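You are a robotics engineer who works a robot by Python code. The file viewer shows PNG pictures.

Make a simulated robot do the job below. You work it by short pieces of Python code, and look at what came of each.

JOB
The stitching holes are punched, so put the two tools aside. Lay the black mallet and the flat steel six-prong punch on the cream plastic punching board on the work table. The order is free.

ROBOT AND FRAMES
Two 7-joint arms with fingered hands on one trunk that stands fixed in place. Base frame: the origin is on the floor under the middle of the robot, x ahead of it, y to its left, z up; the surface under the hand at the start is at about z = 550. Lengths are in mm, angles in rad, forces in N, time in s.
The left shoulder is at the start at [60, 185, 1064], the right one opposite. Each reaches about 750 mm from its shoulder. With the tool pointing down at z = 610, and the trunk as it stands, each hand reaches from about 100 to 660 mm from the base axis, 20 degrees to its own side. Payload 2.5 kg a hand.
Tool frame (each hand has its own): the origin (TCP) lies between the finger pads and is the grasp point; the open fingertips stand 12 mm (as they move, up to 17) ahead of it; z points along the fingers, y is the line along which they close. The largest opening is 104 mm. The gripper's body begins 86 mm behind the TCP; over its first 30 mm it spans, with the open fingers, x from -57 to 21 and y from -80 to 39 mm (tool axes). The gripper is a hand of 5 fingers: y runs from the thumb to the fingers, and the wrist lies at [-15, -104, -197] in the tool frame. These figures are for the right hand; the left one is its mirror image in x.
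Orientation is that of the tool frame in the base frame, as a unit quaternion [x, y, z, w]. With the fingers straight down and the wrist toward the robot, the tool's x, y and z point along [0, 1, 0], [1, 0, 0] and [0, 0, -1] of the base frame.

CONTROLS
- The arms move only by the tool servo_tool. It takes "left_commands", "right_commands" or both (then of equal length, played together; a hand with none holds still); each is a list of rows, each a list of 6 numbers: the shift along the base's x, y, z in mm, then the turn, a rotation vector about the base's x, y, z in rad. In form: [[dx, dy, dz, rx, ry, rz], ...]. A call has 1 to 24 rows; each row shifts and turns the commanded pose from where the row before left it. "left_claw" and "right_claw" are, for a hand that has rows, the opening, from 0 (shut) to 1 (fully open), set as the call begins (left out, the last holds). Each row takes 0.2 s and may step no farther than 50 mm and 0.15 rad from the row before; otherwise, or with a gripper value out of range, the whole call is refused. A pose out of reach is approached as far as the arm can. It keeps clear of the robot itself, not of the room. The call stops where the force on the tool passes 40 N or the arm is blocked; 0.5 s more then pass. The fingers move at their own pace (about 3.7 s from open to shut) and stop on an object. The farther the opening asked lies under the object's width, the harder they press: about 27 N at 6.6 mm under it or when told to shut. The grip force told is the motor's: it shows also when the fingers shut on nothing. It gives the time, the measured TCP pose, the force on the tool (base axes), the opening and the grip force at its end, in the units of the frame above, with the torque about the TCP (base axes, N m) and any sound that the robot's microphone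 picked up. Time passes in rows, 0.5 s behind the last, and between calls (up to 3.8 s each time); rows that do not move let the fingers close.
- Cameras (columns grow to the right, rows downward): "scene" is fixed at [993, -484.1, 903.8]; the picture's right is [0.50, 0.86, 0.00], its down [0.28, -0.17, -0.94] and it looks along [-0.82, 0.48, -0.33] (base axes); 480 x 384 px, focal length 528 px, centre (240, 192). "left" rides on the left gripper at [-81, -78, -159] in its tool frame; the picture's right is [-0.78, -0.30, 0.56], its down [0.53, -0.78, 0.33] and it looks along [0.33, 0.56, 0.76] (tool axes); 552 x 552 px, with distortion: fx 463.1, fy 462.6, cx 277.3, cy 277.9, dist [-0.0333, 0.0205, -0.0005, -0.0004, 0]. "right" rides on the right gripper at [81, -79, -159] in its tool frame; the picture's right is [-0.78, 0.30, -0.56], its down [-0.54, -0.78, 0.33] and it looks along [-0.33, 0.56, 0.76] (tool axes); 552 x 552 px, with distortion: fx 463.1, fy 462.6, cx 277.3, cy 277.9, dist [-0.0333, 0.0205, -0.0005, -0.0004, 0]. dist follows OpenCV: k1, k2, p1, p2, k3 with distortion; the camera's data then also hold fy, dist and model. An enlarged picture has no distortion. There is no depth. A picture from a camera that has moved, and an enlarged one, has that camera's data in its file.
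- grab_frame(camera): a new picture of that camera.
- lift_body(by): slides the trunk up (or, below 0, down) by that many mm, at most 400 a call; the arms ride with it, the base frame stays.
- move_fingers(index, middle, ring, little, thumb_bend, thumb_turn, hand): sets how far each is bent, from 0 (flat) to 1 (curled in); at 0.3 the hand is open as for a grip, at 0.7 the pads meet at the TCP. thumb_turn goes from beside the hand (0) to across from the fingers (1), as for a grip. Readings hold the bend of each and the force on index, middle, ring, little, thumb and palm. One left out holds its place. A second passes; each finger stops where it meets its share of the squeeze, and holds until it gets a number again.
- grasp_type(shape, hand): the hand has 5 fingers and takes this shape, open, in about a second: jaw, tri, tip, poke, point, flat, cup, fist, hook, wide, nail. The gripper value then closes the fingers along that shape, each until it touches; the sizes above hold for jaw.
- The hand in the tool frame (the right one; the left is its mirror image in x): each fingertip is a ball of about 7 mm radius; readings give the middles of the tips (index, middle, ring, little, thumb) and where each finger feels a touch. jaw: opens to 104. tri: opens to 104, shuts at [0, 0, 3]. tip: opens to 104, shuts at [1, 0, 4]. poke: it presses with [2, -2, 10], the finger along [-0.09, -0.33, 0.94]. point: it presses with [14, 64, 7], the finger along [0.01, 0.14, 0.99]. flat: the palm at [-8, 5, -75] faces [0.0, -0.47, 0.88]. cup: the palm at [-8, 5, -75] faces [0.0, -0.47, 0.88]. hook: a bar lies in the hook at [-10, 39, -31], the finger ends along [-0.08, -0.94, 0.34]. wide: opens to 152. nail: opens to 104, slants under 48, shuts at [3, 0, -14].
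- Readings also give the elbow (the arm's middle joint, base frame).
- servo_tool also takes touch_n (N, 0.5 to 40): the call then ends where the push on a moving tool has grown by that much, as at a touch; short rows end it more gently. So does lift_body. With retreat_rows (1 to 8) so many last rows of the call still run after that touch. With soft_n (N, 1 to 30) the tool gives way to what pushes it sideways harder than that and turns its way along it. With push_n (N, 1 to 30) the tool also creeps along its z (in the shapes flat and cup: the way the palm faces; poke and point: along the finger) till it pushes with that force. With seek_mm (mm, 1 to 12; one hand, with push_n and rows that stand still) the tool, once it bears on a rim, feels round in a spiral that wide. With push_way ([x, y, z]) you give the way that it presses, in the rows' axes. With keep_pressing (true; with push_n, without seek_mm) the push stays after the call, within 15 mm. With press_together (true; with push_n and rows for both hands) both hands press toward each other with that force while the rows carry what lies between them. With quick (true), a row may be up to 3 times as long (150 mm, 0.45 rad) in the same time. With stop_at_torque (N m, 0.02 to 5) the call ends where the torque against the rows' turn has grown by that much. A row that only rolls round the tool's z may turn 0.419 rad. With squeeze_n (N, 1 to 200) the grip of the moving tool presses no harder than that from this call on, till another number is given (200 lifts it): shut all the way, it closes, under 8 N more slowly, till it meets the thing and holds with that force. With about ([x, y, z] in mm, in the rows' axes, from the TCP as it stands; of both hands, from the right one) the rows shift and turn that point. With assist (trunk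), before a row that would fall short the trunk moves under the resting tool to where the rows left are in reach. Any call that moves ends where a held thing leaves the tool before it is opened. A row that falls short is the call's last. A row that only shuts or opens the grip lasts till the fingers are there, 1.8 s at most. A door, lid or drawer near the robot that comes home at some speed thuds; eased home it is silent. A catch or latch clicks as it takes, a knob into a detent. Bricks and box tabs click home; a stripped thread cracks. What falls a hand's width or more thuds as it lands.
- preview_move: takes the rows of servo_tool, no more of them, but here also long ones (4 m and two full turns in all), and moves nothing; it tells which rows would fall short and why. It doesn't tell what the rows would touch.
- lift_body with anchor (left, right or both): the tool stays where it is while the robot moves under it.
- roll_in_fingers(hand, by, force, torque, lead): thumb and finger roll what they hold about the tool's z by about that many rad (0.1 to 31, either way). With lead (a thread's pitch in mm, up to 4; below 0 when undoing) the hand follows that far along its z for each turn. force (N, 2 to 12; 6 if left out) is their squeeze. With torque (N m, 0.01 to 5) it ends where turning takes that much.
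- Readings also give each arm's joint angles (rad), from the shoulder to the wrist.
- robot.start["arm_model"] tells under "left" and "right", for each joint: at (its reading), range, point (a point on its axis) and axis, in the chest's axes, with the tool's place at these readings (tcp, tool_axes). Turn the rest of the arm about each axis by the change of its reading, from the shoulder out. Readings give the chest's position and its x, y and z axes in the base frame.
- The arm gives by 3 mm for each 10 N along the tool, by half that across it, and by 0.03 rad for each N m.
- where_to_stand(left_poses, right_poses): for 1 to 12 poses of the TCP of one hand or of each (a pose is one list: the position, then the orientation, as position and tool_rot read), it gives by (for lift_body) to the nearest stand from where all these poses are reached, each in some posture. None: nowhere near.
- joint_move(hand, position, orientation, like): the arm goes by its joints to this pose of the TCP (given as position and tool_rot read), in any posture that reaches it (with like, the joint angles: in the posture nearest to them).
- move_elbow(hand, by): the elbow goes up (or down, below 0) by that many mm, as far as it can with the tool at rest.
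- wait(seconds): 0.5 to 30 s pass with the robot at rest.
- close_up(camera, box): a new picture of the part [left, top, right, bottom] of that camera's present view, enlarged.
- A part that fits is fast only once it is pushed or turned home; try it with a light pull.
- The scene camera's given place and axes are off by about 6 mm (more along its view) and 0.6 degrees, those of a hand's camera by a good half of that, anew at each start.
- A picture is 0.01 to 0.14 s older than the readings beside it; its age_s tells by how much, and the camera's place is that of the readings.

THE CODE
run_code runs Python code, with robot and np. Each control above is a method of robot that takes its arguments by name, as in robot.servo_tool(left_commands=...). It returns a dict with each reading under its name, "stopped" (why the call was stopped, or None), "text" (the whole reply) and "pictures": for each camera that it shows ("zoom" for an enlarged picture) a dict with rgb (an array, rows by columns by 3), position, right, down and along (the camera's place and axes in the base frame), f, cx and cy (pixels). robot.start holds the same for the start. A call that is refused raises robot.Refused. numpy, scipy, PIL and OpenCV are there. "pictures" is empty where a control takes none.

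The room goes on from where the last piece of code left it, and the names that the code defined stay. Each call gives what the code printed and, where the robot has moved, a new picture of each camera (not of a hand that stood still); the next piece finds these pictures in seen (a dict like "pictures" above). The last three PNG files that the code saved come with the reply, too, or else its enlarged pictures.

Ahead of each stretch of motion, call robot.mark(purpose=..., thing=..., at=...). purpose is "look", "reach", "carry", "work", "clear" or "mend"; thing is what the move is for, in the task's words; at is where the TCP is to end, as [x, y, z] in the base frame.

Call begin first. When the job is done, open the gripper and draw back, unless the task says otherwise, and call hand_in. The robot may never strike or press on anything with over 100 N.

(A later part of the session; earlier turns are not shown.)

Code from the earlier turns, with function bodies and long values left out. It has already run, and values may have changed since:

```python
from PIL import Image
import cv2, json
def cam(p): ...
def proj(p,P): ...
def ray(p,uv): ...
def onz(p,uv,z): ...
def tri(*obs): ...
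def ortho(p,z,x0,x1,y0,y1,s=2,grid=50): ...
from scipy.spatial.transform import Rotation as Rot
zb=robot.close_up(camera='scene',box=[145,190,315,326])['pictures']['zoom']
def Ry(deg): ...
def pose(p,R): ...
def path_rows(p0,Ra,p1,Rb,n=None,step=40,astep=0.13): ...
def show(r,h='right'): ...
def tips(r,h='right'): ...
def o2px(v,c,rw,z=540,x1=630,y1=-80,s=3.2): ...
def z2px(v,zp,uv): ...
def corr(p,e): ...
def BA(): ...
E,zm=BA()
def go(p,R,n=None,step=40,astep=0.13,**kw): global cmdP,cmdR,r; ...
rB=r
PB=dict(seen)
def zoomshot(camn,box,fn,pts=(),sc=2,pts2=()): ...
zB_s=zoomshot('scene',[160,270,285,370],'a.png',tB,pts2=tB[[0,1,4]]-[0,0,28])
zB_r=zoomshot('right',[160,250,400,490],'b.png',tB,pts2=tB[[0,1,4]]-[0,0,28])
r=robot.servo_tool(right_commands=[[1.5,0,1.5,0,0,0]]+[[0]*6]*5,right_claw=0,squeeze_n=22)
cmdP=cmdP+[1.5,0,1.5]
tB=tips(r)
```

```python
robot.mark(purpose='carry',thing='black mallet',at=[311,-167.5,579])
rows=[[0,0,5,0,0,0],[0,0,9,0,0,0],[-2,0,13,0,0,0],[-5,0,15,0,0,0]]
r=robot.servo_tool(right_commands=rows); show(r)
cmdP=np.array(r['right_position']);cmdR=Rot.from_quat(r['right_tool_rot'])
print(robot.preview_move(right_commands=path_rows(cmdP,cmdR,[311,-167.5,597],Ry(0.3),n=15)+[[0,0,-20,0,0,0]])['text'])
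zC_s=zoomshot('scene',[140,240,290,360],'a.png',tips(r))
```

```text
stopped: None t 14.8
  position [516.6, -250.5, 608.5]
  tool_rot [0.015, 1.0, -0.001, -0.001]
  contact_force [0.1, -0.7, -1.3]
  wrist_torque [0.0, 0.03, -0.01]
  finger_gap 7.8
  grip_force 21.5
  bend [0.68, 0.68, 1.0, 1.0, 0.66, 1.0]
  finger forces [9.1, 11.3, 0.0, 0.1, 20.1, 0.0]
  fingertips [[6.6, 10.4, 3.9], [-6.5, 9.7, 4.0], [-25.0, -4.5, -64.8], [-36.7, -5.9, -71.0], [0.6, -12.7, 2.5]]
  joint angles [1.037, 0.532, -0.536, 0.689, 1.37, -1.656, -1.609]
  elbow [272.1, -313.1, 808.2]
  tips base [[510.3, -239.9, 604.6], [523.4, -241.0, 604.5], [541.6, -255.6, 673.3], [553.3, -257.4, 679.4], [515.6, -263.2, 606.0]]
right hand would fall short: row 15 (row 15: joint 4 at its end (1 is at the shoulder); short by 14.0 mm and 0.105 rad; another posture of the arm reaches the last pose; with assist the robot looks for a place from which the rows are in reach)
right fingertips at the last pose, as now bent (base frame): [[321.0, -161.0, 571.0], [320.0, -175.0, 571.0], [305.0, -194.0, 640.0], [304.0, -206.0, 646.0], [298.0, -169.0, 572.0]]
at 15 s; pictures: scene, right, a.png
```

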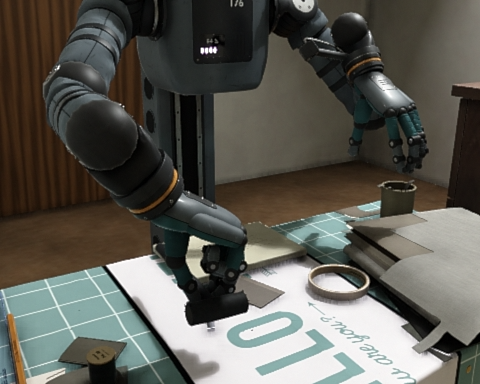

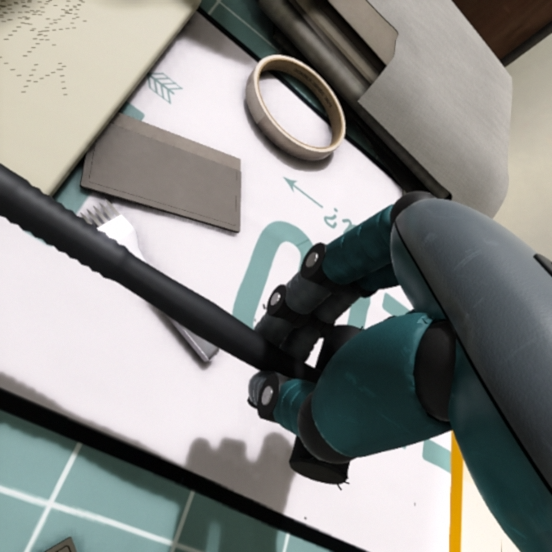

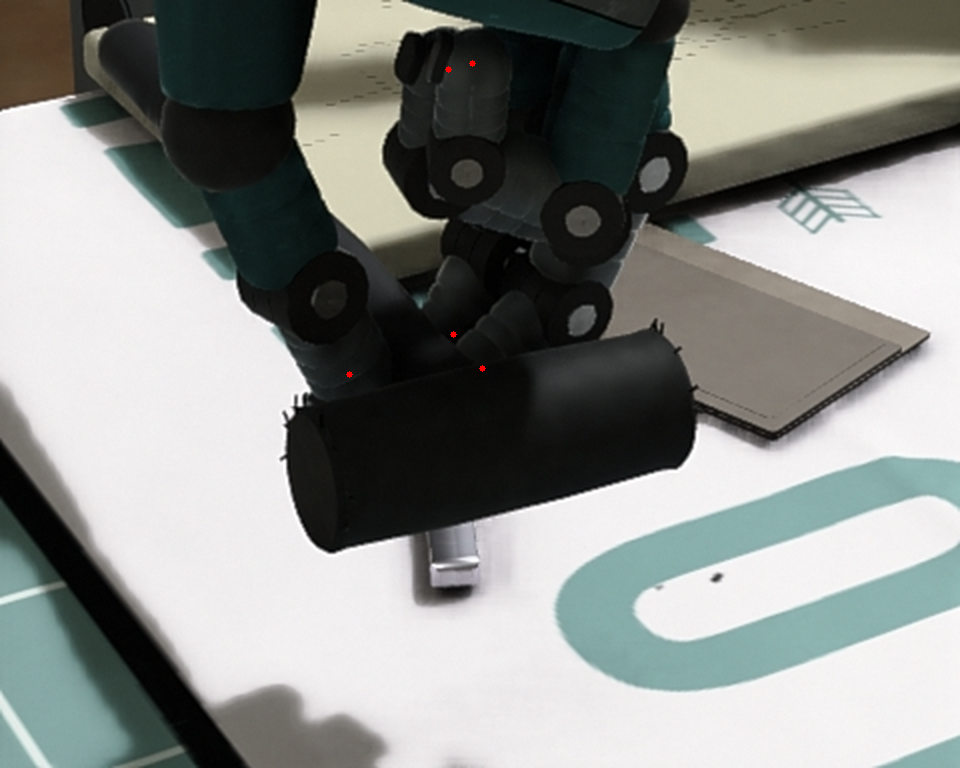

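```python
for dz in (20,40,60):
    print(dz,robot.preview_move(right_commands=path_rows(cmdP,cmdR,[311,-167.5,597-dz],Ry(0.3),n=15)+[[0,0,-20,0,0,0]])['text'].split('\n')[0])
print(robot.where_to_stand(right_poses=[pose([311,-167.5,597],Ry(0)),pose([311,-167.5,578],Ry(0)),pose([460,-219,540],Ry(71)),pose([376,-95,575],Ry(0))])['text'])
```

```text
20 every row is in reach
40 every row is in reach
60 every row is in reach
by: -300.0
at 15 s; pictures: scene
```

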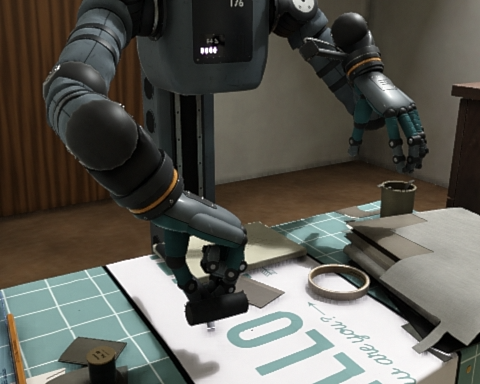

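```python
def sync():
    global cmdP,cmdR
    cmdP=np.array(r['right_position']);cmdR=Rot.from_quat(r['right_tool_rot'])
def smooth_rows(p0,Ra,p1,Rb,n):
    w=np.ones(n); w[0]=w[-1]=0.35; w[1]=w[-2]=0.75; w/=w.sum()
    d=np.r_[np.array(p1,float)-p0,(Rb*Ra.inv()).as_rotvec()]
    return [[float(v) for v in d*k] for k in w]
robot.mark(purpose='carry',thing='black mallet',at=[311,-167.5,579])
r=robot.lift_body(by=50); sync()
rows=smooth_rows(cmdP,cmdR,[311,-167.5,592],Ry(0.3),16)
pv=robot.preview_move(right_commands=rows)['text']; print(pv)
if pv.startswith('every'):
    r=robot.servo_tool(right_commands=rows); show(r); sync()
    zC_s=zoomshot('scene',[135,180,315,324],'a.png',tips(r))
    pr_=robot.grab_frame(camera='right')['pictures']['right']
    Image.fromarray(ortho(corr(pr_,E['r']),564,240,460,-280,20,s=3)).save('b.png')
    Image.fromarray(ortho(corr(pr_,E['r']),cmdP[2]-3,240,460,-280,20,s=3)).save('c.png')
```

```text
every row is in reach
right fingertips at the last pose, as now bent (base frame): [[323.0, -158.0, 590.0], [323.0, -177.0, 589.0], [308.0, -193.0, 659.0], [306.0, -205.0, 665.0], [300.0, -168.0, 592.0]]
stopped: None t 19.7
  position [312.3, -167.0, 595.8]
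  tool_rot [0.704, 0.71, 0.0, 0.001]
  contact_force [-0.2, -0.2, -2.1]
  wrist_torque [0.01, -0.05, -0.01]
  finger_gap 6.4
  grip_force 21.8
  bend [0.67, 0.67, 1.0, 1.0, 0.66, 1.0]
  finger forces [9.2, 10.7, 0.0, 0.0, 20.0, 0.0]
  fingertips [[8.8, 11.0, 3.9], [-9.5, 9.6, 4.7], [-24.5, -4.0, -65.4], [-36.7, -5.9, -71.0], [-2.3, -11.5, 1.7]]
  joint angles [-0.333, 0.607, -0.34, 2.407, 0.024, -1.307, 0.67]
  elbow [5.6, -333.1, 747.8]
  tips base [[323.2, -158.1, 591.9], [322.0, -176.4, 591.1], [308.4, -191.4, 661.2], [306.6, -203.6, 666.8], [300.8, -169.4, 594.1]]
at 20 s; pictures: scene, right, left, a.png, b.png, c.png
```

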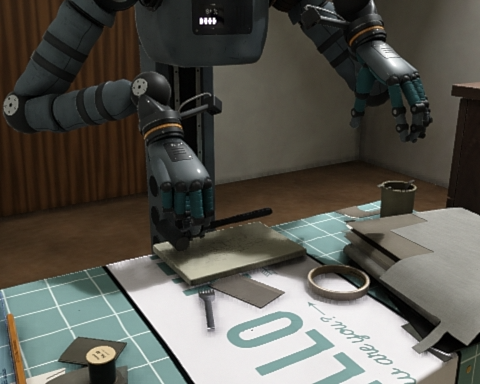

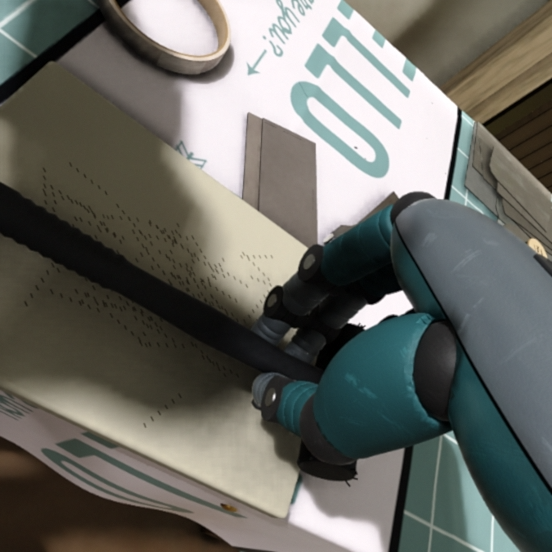

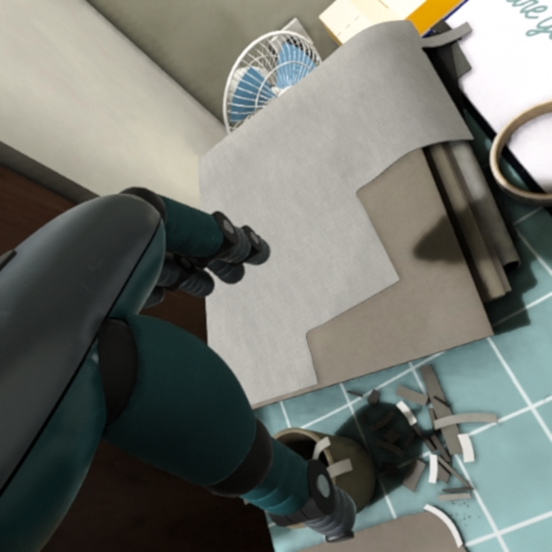

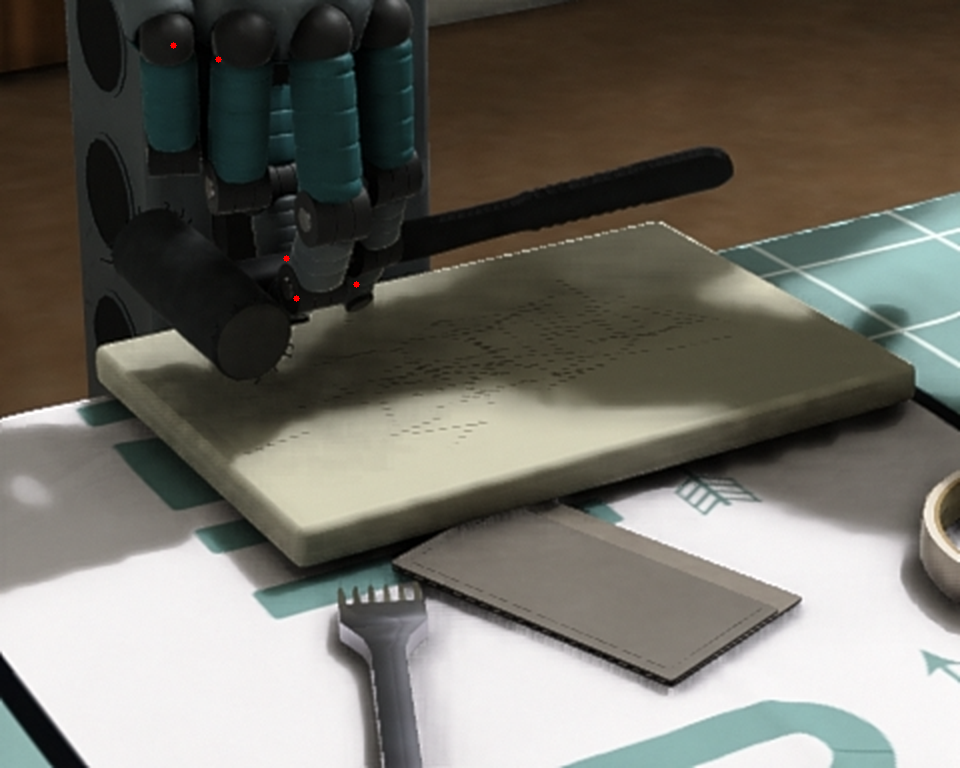

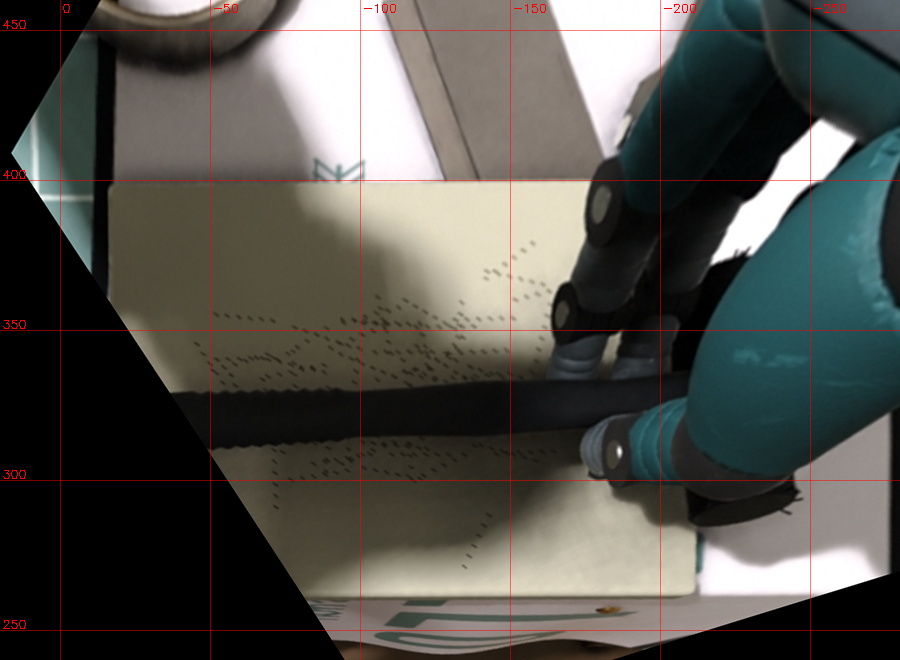

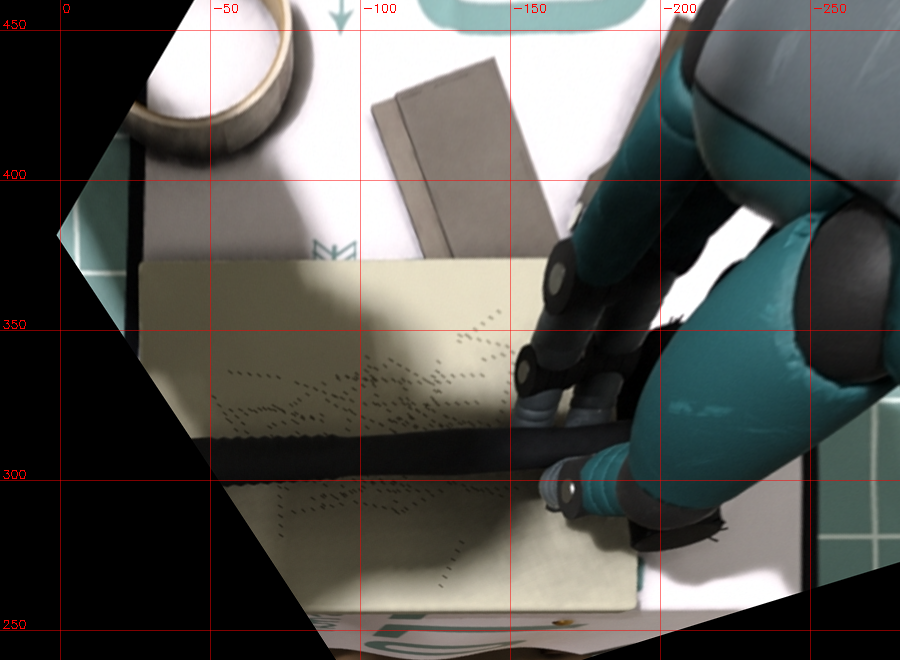

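```python
prc=corr(pr_,E['r'])
# plane of the handle axis seen from the hand camera
o=np.array(prc['position']); zc=cmdP[2]-3
A=np.array([460-461/3,20-240/3,zc]);B=np.array([460-447/3,20-560/3,zc]); n=np.cross(A-o,B-o)
def onplane(p,uv):
    oo,d=ray(p,uv); return oo+d*((o-oo)@n)/(d@n)
for uv in [(733,165),(700,169),(600,192),(450,230)]:
    print(uv,np.round(onplane(zC_s,np.array(uv)/2),1))
oo,d=ray(zC_s,(253/2,343/2))
for x in (344,346,348): print('head face',np.round(oo+d*(x-oo[0])/d[0],1))
for uv in [(303,533),(97,347),(660,221),(915,366)]: print('corner',np.round(onz(zC_s,np.array(uv)/2,562.5),1))
```

```text
(733, 165) [303.6 -15.5 594.3]
(700, 169) [303.7 -28.  595.4]
(600, 192) [305.2 -65.6 595.7]
(450, 230) [ 307.8 -119.3  595.1]
head face [ 344.  -200.1  591.2]
head face [ 346.  -200.9  592.2]
head face [ 348.  -201.8  593.2]
corner [ 400.1 -212.8  562.5]
corner [ 264.3 -215.3  562.5]
corner [265.  -17.9 562.5]
corner [398.9 -14.9 562.5]
at 20 s; pictures: none, as the robot has not moved
```

```python
robot.mark(purpose='carry',thing='black mallet',at=[313,-167.5,577.5])
rows=[[0.3,-0.2,-4.5,-0.01,0,0]]*3+[[0,0,-2,0,0,0]]+[[0,0,-1,0,0,0]]*7
r=robot.servo_tool(right_commands=rows,touch_n=2.5); show(r); sync()
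zC_s=zoomshot('scene',[135,180,315,324],'a.png',tips(r))
```

```text
stopped: stopped in row 11 (right hand): the force on the tool changed by as much as was asked; the commanded pose now lies on the row's line, as far along as the tool got t 22.4
  position [313.1, -168.3, 576.1]
  tool_rot [0.703, 0.711, -0.009, 0.014]
  contact_force [0.9, -0.5, 0.3]
  wrist_torque [0.0, 0.0, 0.03]
  finger_gap 7.2
  grip_force 21.8
  bend [0.68, 0.68, 1.0, 1.0, 0.66, 1.0]
  finger forces [9.6, 10.9, 0.1, 0.1, 19.9, 0.0]
  fingertips [[8.1, 10.3, 4.6], [-8.1, 9.6, 4.0], [-24.5, -4.0, -65.4], [-36.7, -5.9, -71.0], [-1.4, -12.5, 3.2]]
  joint angles [-0.34, 0.581, -0.377, 2.339, -0.047, -1.253, 0.668]
  elbow [3.5, -328.4, 744.6]
  tips base [[323.3, -160.2, 571.3], [322.8, -176.4, 572.4], [308.9, -190.7, 642.2], [307.1, -202.7, 648.2], [300.6, -169.9, 572.9]]
at 22 s; pictures: scene, right, a.png
```

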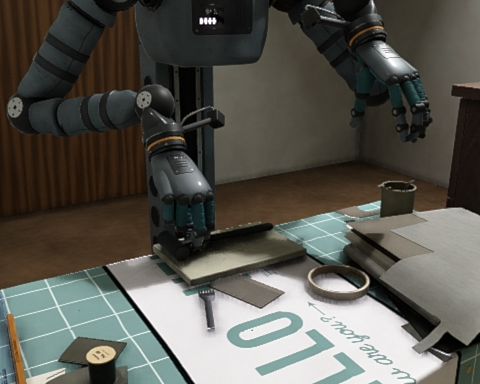

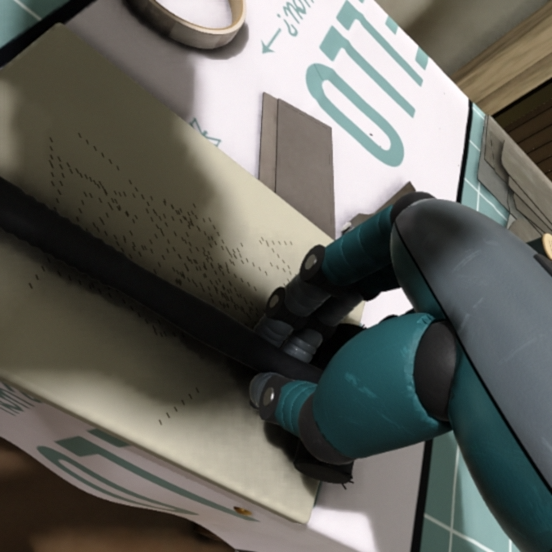

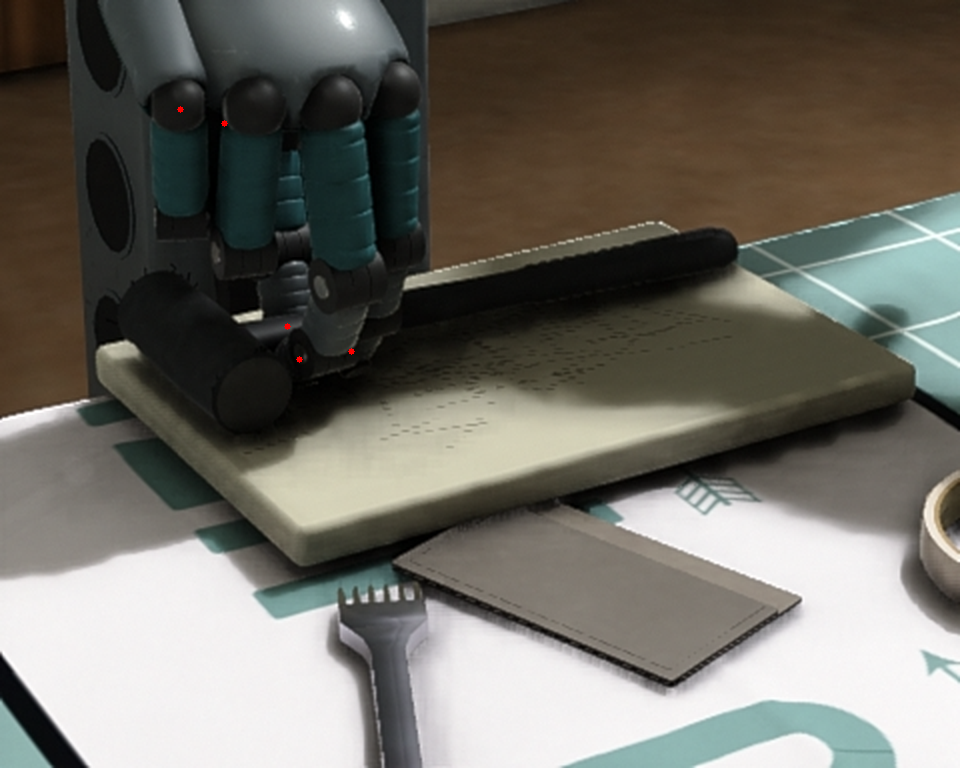

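```python
robot.mark(purpose='clear',thing='black mallet',at=[320,-169,618])
rows=[[0]*6]*5+[[0,0,6,0,0,0],[0,0,12,0,0,0],[1,0,13,0.015,0,0],[6,-1,11,0.015,0,0]]
r=robot.servo_tool(right_commands=rows,right_claw=34/104); show(r); sync()
zC_s=zoomshot('scene',[135,180,315,324],'a.png',tips(r))
zp=corr(robot.close_up(camera='scene',box=[170,278,250,342])['pictures']['zoom'],E['s'])
Image.fromarray(ortho(zp,555,400,530,-270,-160,s=7,grid=20)).save('b.png')
```

```text
stopped: None t 26.4
  position [319.0, -169.8, 616.7]
  tool_rot [0.703, 0.711, 0.0, 0.002]
  contact_force [-0.1, -0.9, -0.4]
  wrist_torque [-0.02, 0.03, -0.03]
  finger_gap 34.4
  grip_force 0.1
  bend [0.57, 0.57, 0.95, 0.96, 0.57, 1.0]
  finger forces [0.0, 0.0, 0.1, 0.0, 0.0, 0.0]
  fingertips [[9.0, 24.4, 4.0], [-7.5, 24.3, 3.8], [-24.8, -7.2, -55.2], [-36.1, -6.7, -62.3], [-0.2, -25.0, 3.0]]
  joint angles [-0.278, 0.607, -0.309, 2.45, 0.086, -1.395, 0.644]
  elbow [15.1, -336.9, 745.9]
  tips base [[343.3, -160.5, 612.7], [343.4, -177.0, 613.0], [311.9, -194.5, 671.9], [312.5, -205.8, 679.1], [294.0, -170.3, 613.6]]
at 26 s; pictures: scene, right, a.png, b.png
```

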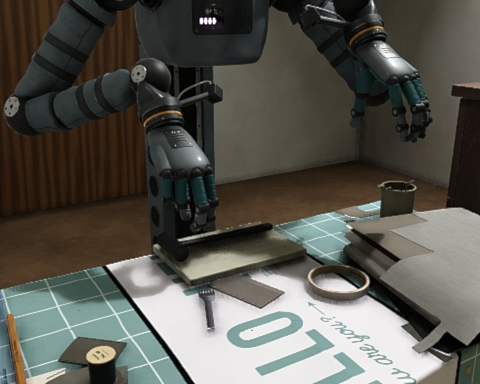

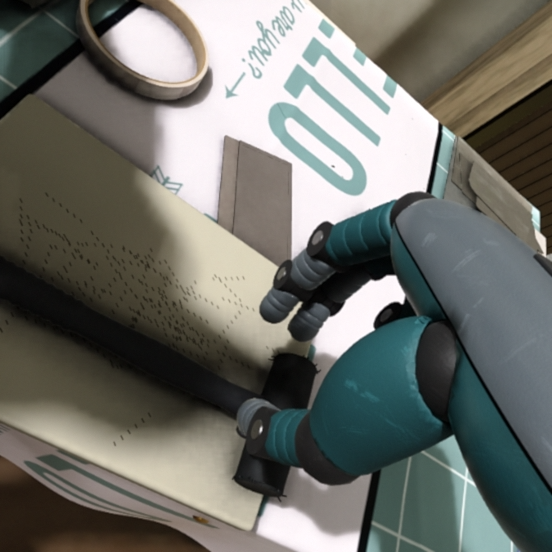

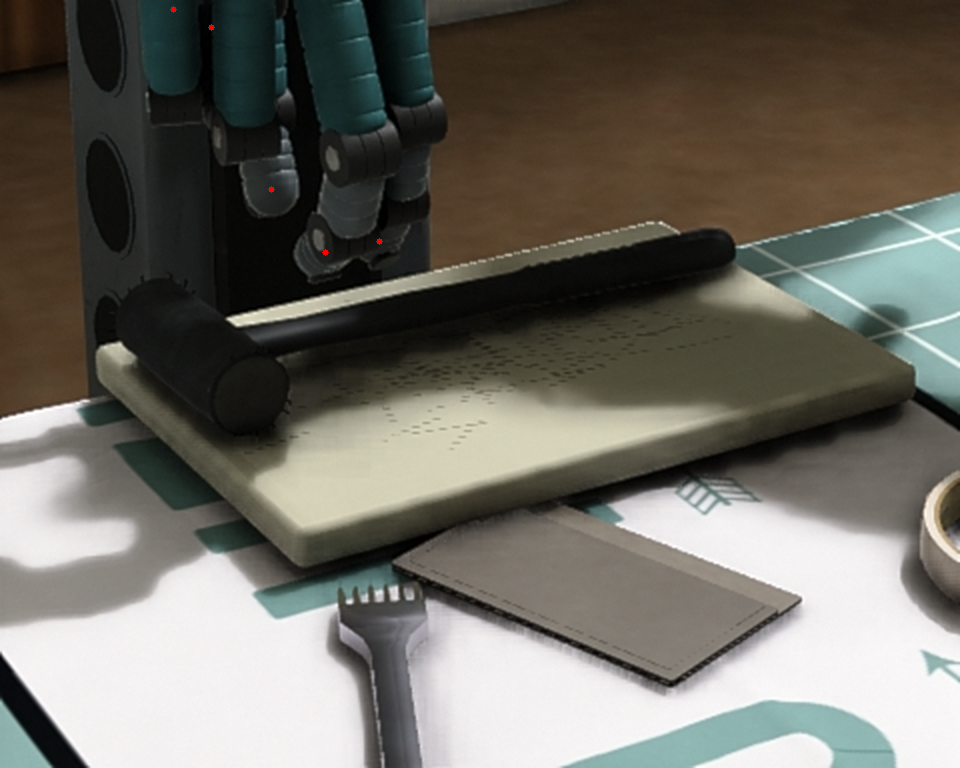

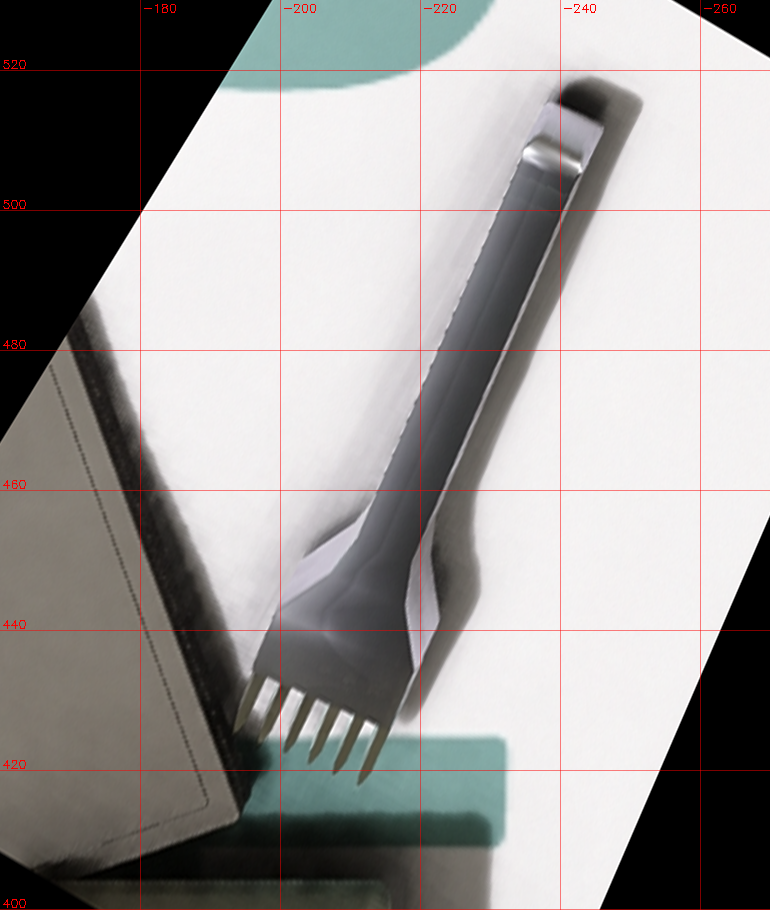

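```python
Rp=Ry(66.4); mid=np.array([2.85,-0.1,-14.6])
tgt=np.array([464,-219.7,557.])-Rp.apply(mid); print(tgt)
robot.mark(purpose='reach',thing='flat steel six-prong punch',at=[float(v) for v in tgt])
r=robot.grasp_type(shape='nail',hand='right'); sync()
n=13
rows=smooth_rows(cmdP,cmdR,[tgt[0],tgt[1],cmdP[2]],Rp,n)
wz=np.array([0,0,0,0,0,0.3,0.6,1,1,1,1,1,1]); wz=wz/wz.sum()*(566-cmdP[2])
for rw,z in zip(rows,wz): rw[2]=float(z)
rows+=[[0,0,-7,0,0,0],[0,0,-4,0,0,0]]
pv=robot.preview_move(right_commands=rows+[[0,0,-14,0,0,0]])['text']; print(pv)
if pv.startswith('every'):
    r=robot.servo_tool(right_commands=rows,right_claw=19/104); show(r); sync()
    t=tips(r); print('mid',(t[0]+t[4])/2)
    dn=t[[0,4]].copy(); dn[:,2]=557
    zC_s=zoomshot('scene',[160,265,260,345],'a.png',t,pts2=dn)
    zC_r=zoomshot('right',[170,230,410,470],'b.png',t,pts2=dn)
    Image.fromarray(ortho(zC_r,555,400,530,-270,-160,s=7,grid=20)).save('c.png')
```

```text
[ 466.65166868 -220.74935847  542.4       ]
every row is in reach
right fingertips at the last pose, as now bent (base frame): [[488.0, -166.0, 538.0], [474.0, -227.0, 586.0], [487.0, -237.0, 596.0], [497.0, -242.0, 603.0], [444.0, -274.0, 539.0]]
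stopped: None t 30.8
  position [466.9, -219.3, 554.1]
  tool_rot [0.208, 0.978, -0.001, 0.001]
  contact_force [0.3, 0.3, -0.4]
  wrist_torque [-0.02, -0.01, 0.05]
  finger_gap 18.9
  grip_force 0.1
  bend [0.72, 0.93, 0.95, 0.96, 0.5, 1.0]
  finger forces [0.0, 0.0, 0.0, 0.1, 0.1, 0.0]
  fingertips [[2.7, 17.1, -12.9], [-7.9, -3.6, -47.4], [-24.8, -7.2, -55.2], [-35.0, -7.8, -61.0], [1.7, -18.0, -14.7]]
  joint angles [0.527, 0.677, -0.534, 1.225, 1.388, -1.162, -1.138]
  elbow [183.4, -344.0, 785.5]
  tips base [[471.4, -202.6, 567.0], [472.6, -225.7, 601.5], [486.5, -235.8, 609.4], [495.6, -240.5, 615.2], [458.0, -235.0, 568.8]]
mid [ 464.68602801 -218.78302496  567.89541825]
at 31 s; pictures: scene, right, a.png, b.png, c.png
```

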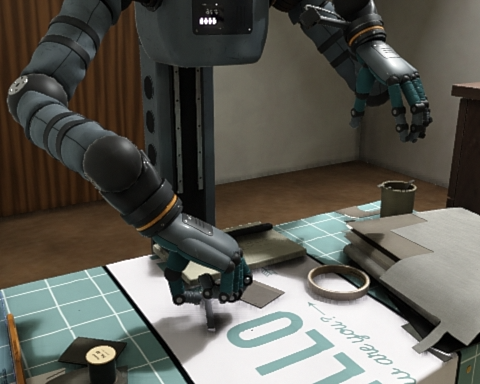

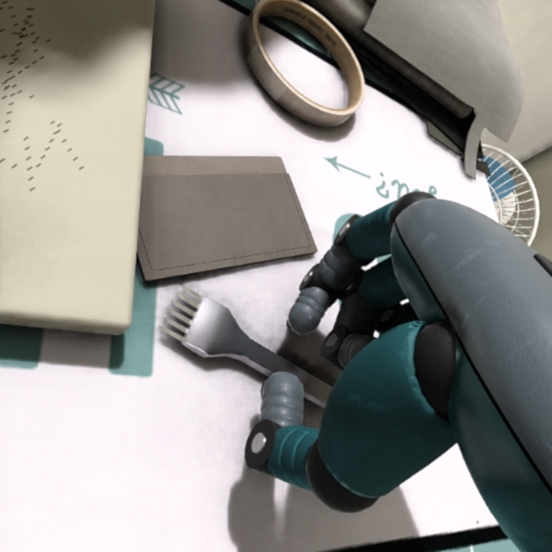

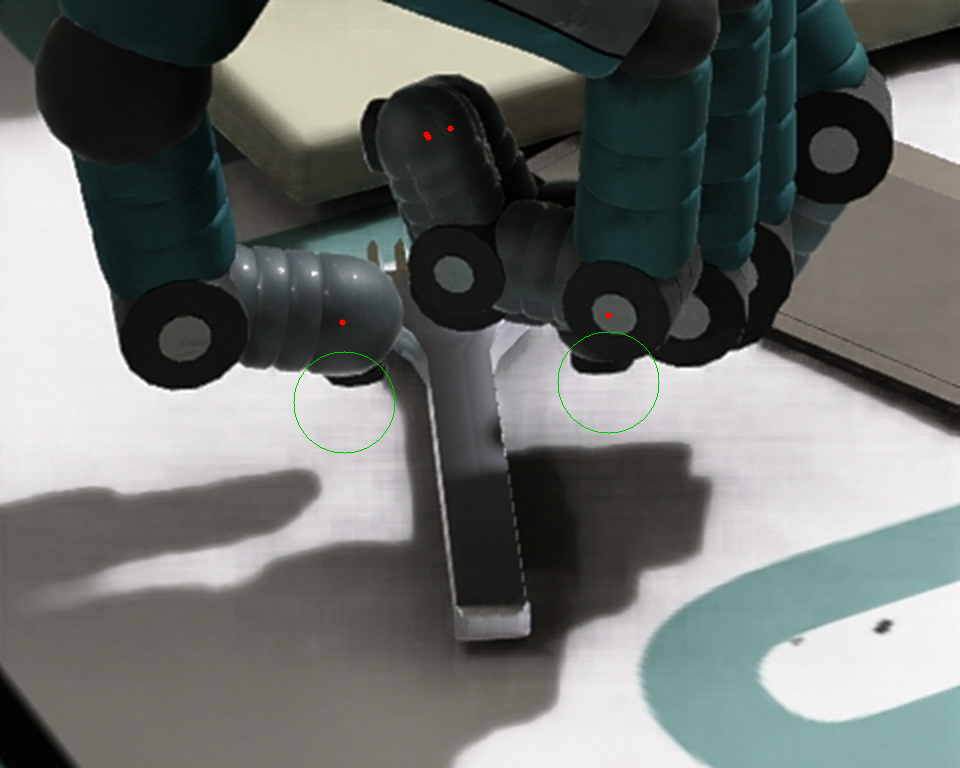

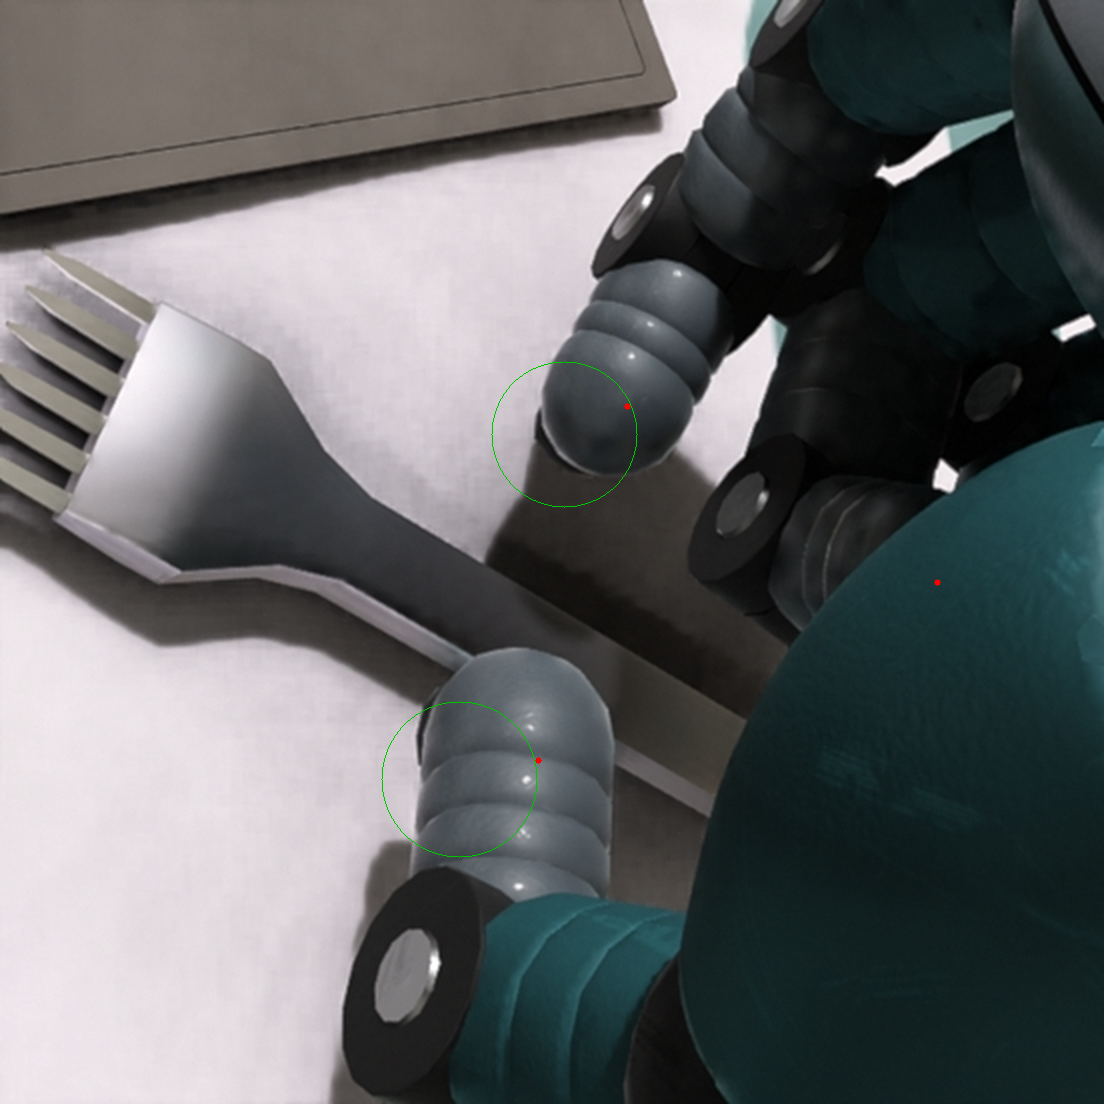

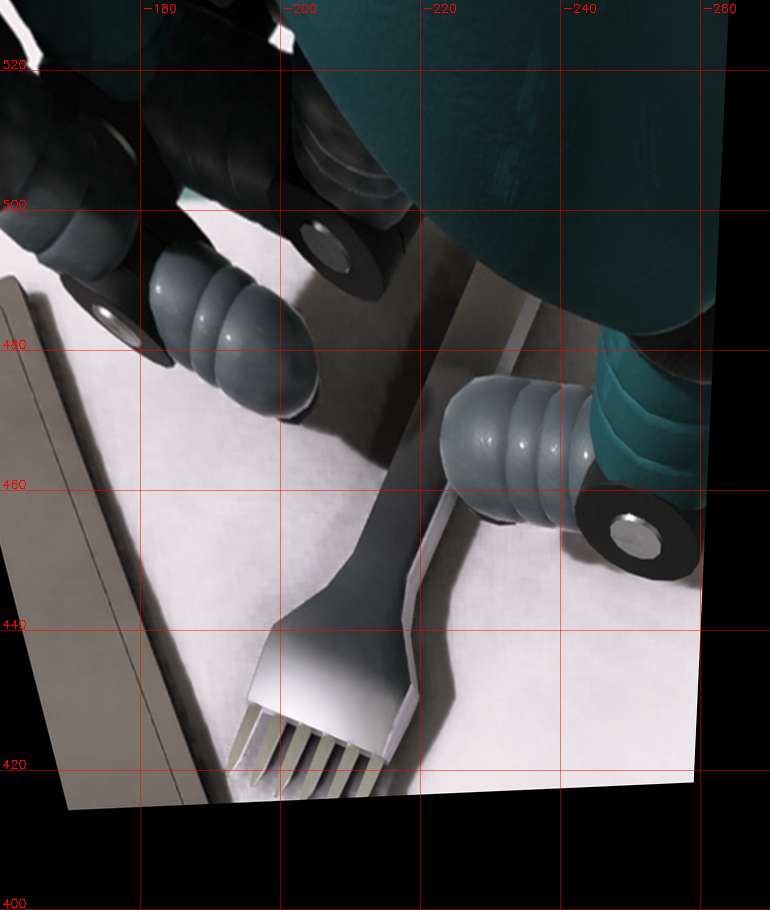

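```python
robot.mark(purpose='reach',thing='flat steel six-prong punch',at=[466.2,-220.6,543])
r=robot.servo_tool(right_commands=[[-0.4,-0.7,-3.5,0,0,0],[-0.3,-0.6,-3,0,0,0]])
r=robot.servo_tool(right_commands=[[0]*6]*5,push_n=3); print(r['text']); show(r)
r=robot.servo_tool(right_commands=[[0]*6]*6,push_n=3,right_claw=0,squeeze_n=6); show(r); sync()
t=tips(r)
zC_s=zoomshot('scene',[160,265,260,345],'a.png',t)
zC_r=zoomshot('right',[170,230,410,470],'b.png',t)
```

```text
clock: 33.6
left_position: [380.5, 141.3, 730.5]
left_tool_rot: [0.707, 0.707, 0.0, -0.001]
left_contact_force: [0.2, 0.6, -0.6]
left_mean force: [-0.07, 0.01, -0.01]
left_wrist_torque: [-0.03, -0.05, -0.03]
left_finger_gap: 103.7
left_grip_force: 0.0
left_shape: jaw
left_bend: [0.3, 0.3, 0.3, 0.3, 0.3, 0.97]
left_finger forces: [0.1, 0.0, 0.0, 0.1, 0.0, 0.0]
left_fingertips: [[-6.3, 58.2, 1.9], [11.6, 59.1, 4.5], [27.9, 60.0, 0.8], [42.5, 57.1, -19.3], [-0.2, -58.8, 0.9]]
left_joint angles: [0.436, 0.569, -0.476, 2.436, 0.408, -1.93, 0.782]
left_elbow: [172.8, 323.3, 764.6]
right_position: [467.1, -220.9, 542.9]
right_tool_rot: [0.209, 0.978, 0.0, 0.001]
right_contact_force: [-0.1, 0.2, 3.0]
right_mean force: [0.22, -0.03, 0.99]
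right_wrist_torque: [0.07, 0.0, 0.01]
right_finger_gap: 19.1
right_grip_force: 0.1
right_shape: nail
right_bend: [0.72, 0.93, 0.95, 0.96, 0.5, 1.0]
right_finger forces: [3.0, 0.0, 0.0, 0.0, 0.1, 0.1]
right_fingertips: [[2.3, 16.9, -13.7], [-7.9, -3.6, -47.4], [-24.8, -7.2, -55.2], [-35.0, -7.8, -61.0], [1.7, -18.0, -14.7]]
right_touch: [[5.7, 14.2, -7.2], -, -, -, -]
right_joint angles: [0.52, 0.661, -0.534, 1.18, 1.391, -1.145, -1.176]
right_elbow: [184.6, -344.1, 784.3]
right joints allow a turn about the tool's z of: [3.491, -0.698]
trunk travel left (down, up): [-521.0, 329.0]
chest position: [2.8, 0.1, 966.8]
chest axes: [[1.0, 0.0, -0.003], [0.0, 1.0, 0.0004], [0.003, -0.0004, 1.0]]
stopped: None t 33.6
  position [467.1, -220.9, 542.9]
  tool_rot [0.209, 0.978, 0.0, 0.001]
  contact_force [-0.1, 0.2, 3.0]
  wrist_torque [0.07, 0.0, 0.01]
  finger_gap 19.1
  grip_force 0.1
  bend [0.72, 0.93, 0.95, 0.96, 0.5, 1.0]
  finger forces [3.0, 0.0, 0.0, 0.0, 0.1, 0.1]
  fingertips [[2.3, 16.9, -13.7], [-7.9, -3.6, -47.4], [-24.8, -7.2, -55.2], [-35.0, -7.8, -61.0], [1.7, -18.0, -14.7]]
  joint angles [0.52, 0.661, -0.534, 1.18, 1.391, -1.145, -1.176]
  elbow [184.6, -344.1, 784.3]
  tips base [[471.9, -204.5, 556.6], [472.7, -227.4, 590.3], [486.7, -237.6, 598.1], [495.7, -242.3, 604.0], [458.2, -236.6, 557.6]]
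stopped: None t 36.0
  position [467.0, -220.5, 543.4]
  tool_rot [0.208, 0.978, 0.0, 0.001]
  contact_force [-0.2, 0.3, 4.3]
  wrist_torque [0.03, 0.0, -0.02]
  finger_gap 4.4
  grip_force 6.0
  bend [0.75, 1.0, 1.0, 1.0, 0.5, 1.0]
  finger forces [8.9, 0.0, 0.0, 0.0, 5.9, 0.0]
  fingertips [[4.1, 8.5, -13.9], [-8.5, -2.3, -57.4], [-25.7, -5.6, -64.2], [-37.0, -6.3, -70.2], [2.7, -11.7, -15.2]]
  joint angles [0.522, 0.66, -0.534, 1.18, 1.391, -1.147, -1.176]
  elbow [184.6, -344.1, 784.3]
  tips base [[466.7, -211.1, 557.3], [473.7, -226.0, 600.8], [488.1, -236.0, 607.6], [498.1, -241.3, 613.7], [459.7, -230.1, 558.6]]
at 36 s; pictures: scene, right, a.png, b.png
```

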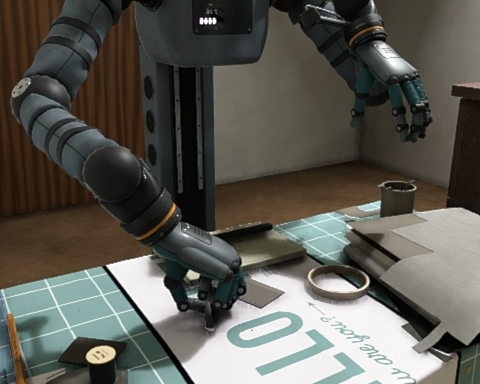

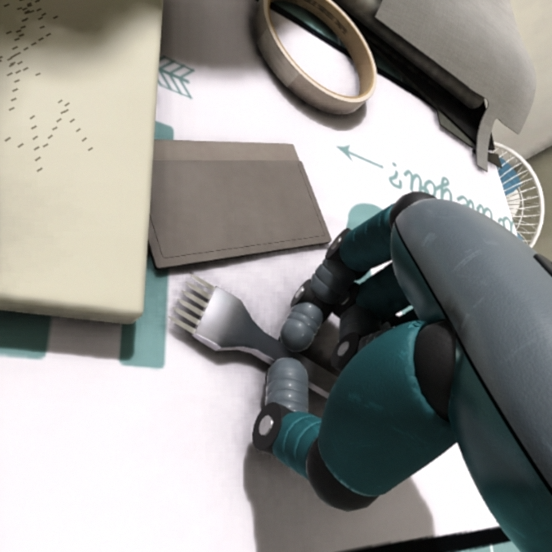

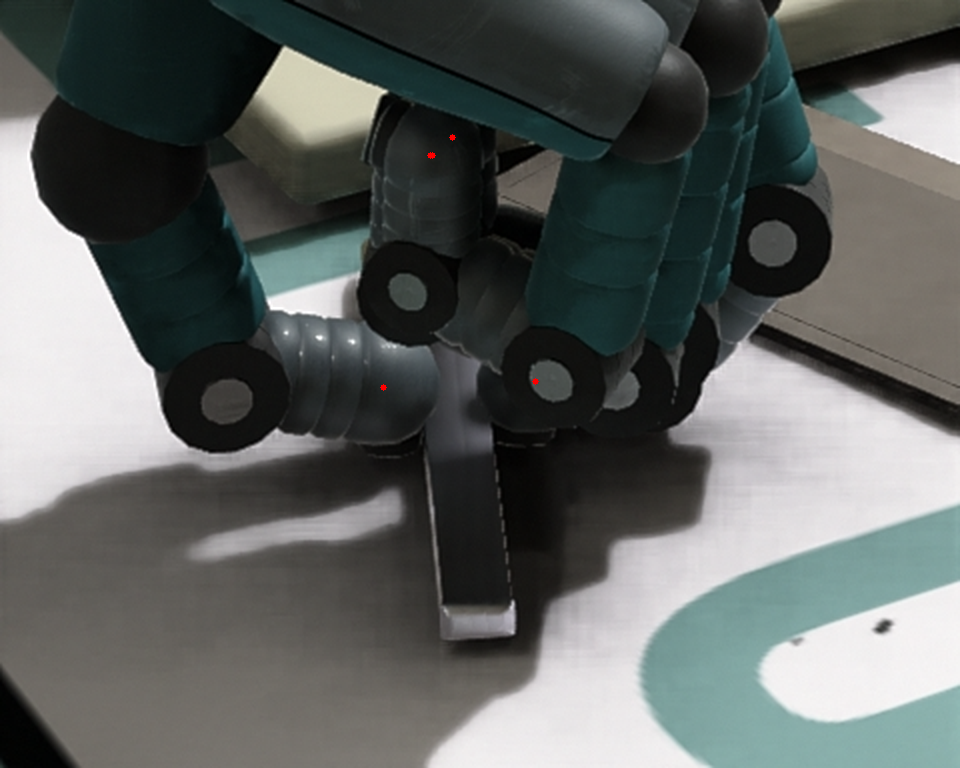

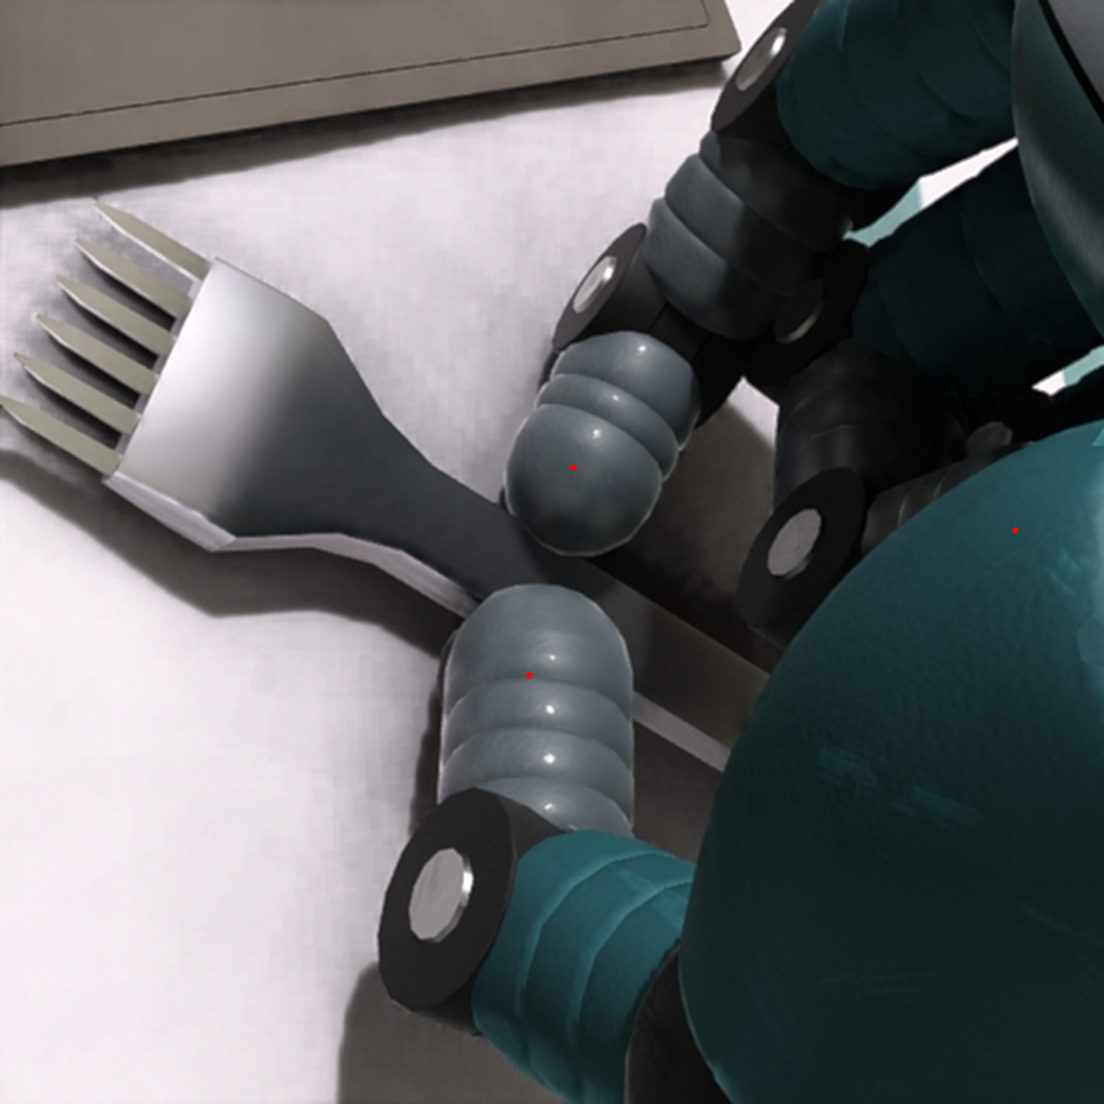

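```python
robot.mark(purpose='carry',thing='flat steel six-prong punch',at=[373,-108,557])
r=robot.servo_tool(right_commands=[[0,0,4,0,0,0],[0,0,8,0,0,0],[0,0,6,0,0,0]]); show(r); sync()
print([l for l in r['text'].split('\n') if 'touch' in l or 'sound' in l])
t=tips(r)
zC_s=zoomshot('scene',[160,260,260,340],'a.png',t)
zC_r=zoomshot('right',[150,230,390,470],'b.png',t)
```

```text
stopped: stopped in row 3 (right hand): the held thing left the tool; the commanded pose is now the measured one t 37.3
  position [466.4, -220.3, 559.4]
  tool_rot [0.209, 0.978, -0.001, 0.001]
  contact_force [-0.2, -0.1, 0.1]
  wrist_torque [0.02, 0.03, 0.0]
  finger_gap 0.1
  grip_force 6.3
  bend [0.77, 1.0, 1.0, 1.0, 1.0, 1.0]
  finger forces [0.0, 0.0, 0.0, 0.1, 0.0, 0.1]
  fingertips [[3.2, 3.7, -14.7], [-8.8, -3.3, -59.3], [-25.0, -3.8, -64.9], [-37.9, -4.3, -69.6], [2.7, -7.3, -15.8]]
  joint angles [0.525, 0.689, -0.527, 1.244, 1.388, -1.173, -1.124]
  elbow [184.2, -347.4, 787.6]
  tips base [[465.0, -215.6, 574.1], [473.0, -226.8, 618.7], [487.6, -233.8, 624.4], [499.1, -239.6, 629.1], [460.9, -225.8, 575.2]]
[]
at 37 s; pictures: scene, right, a.png, b.png
```

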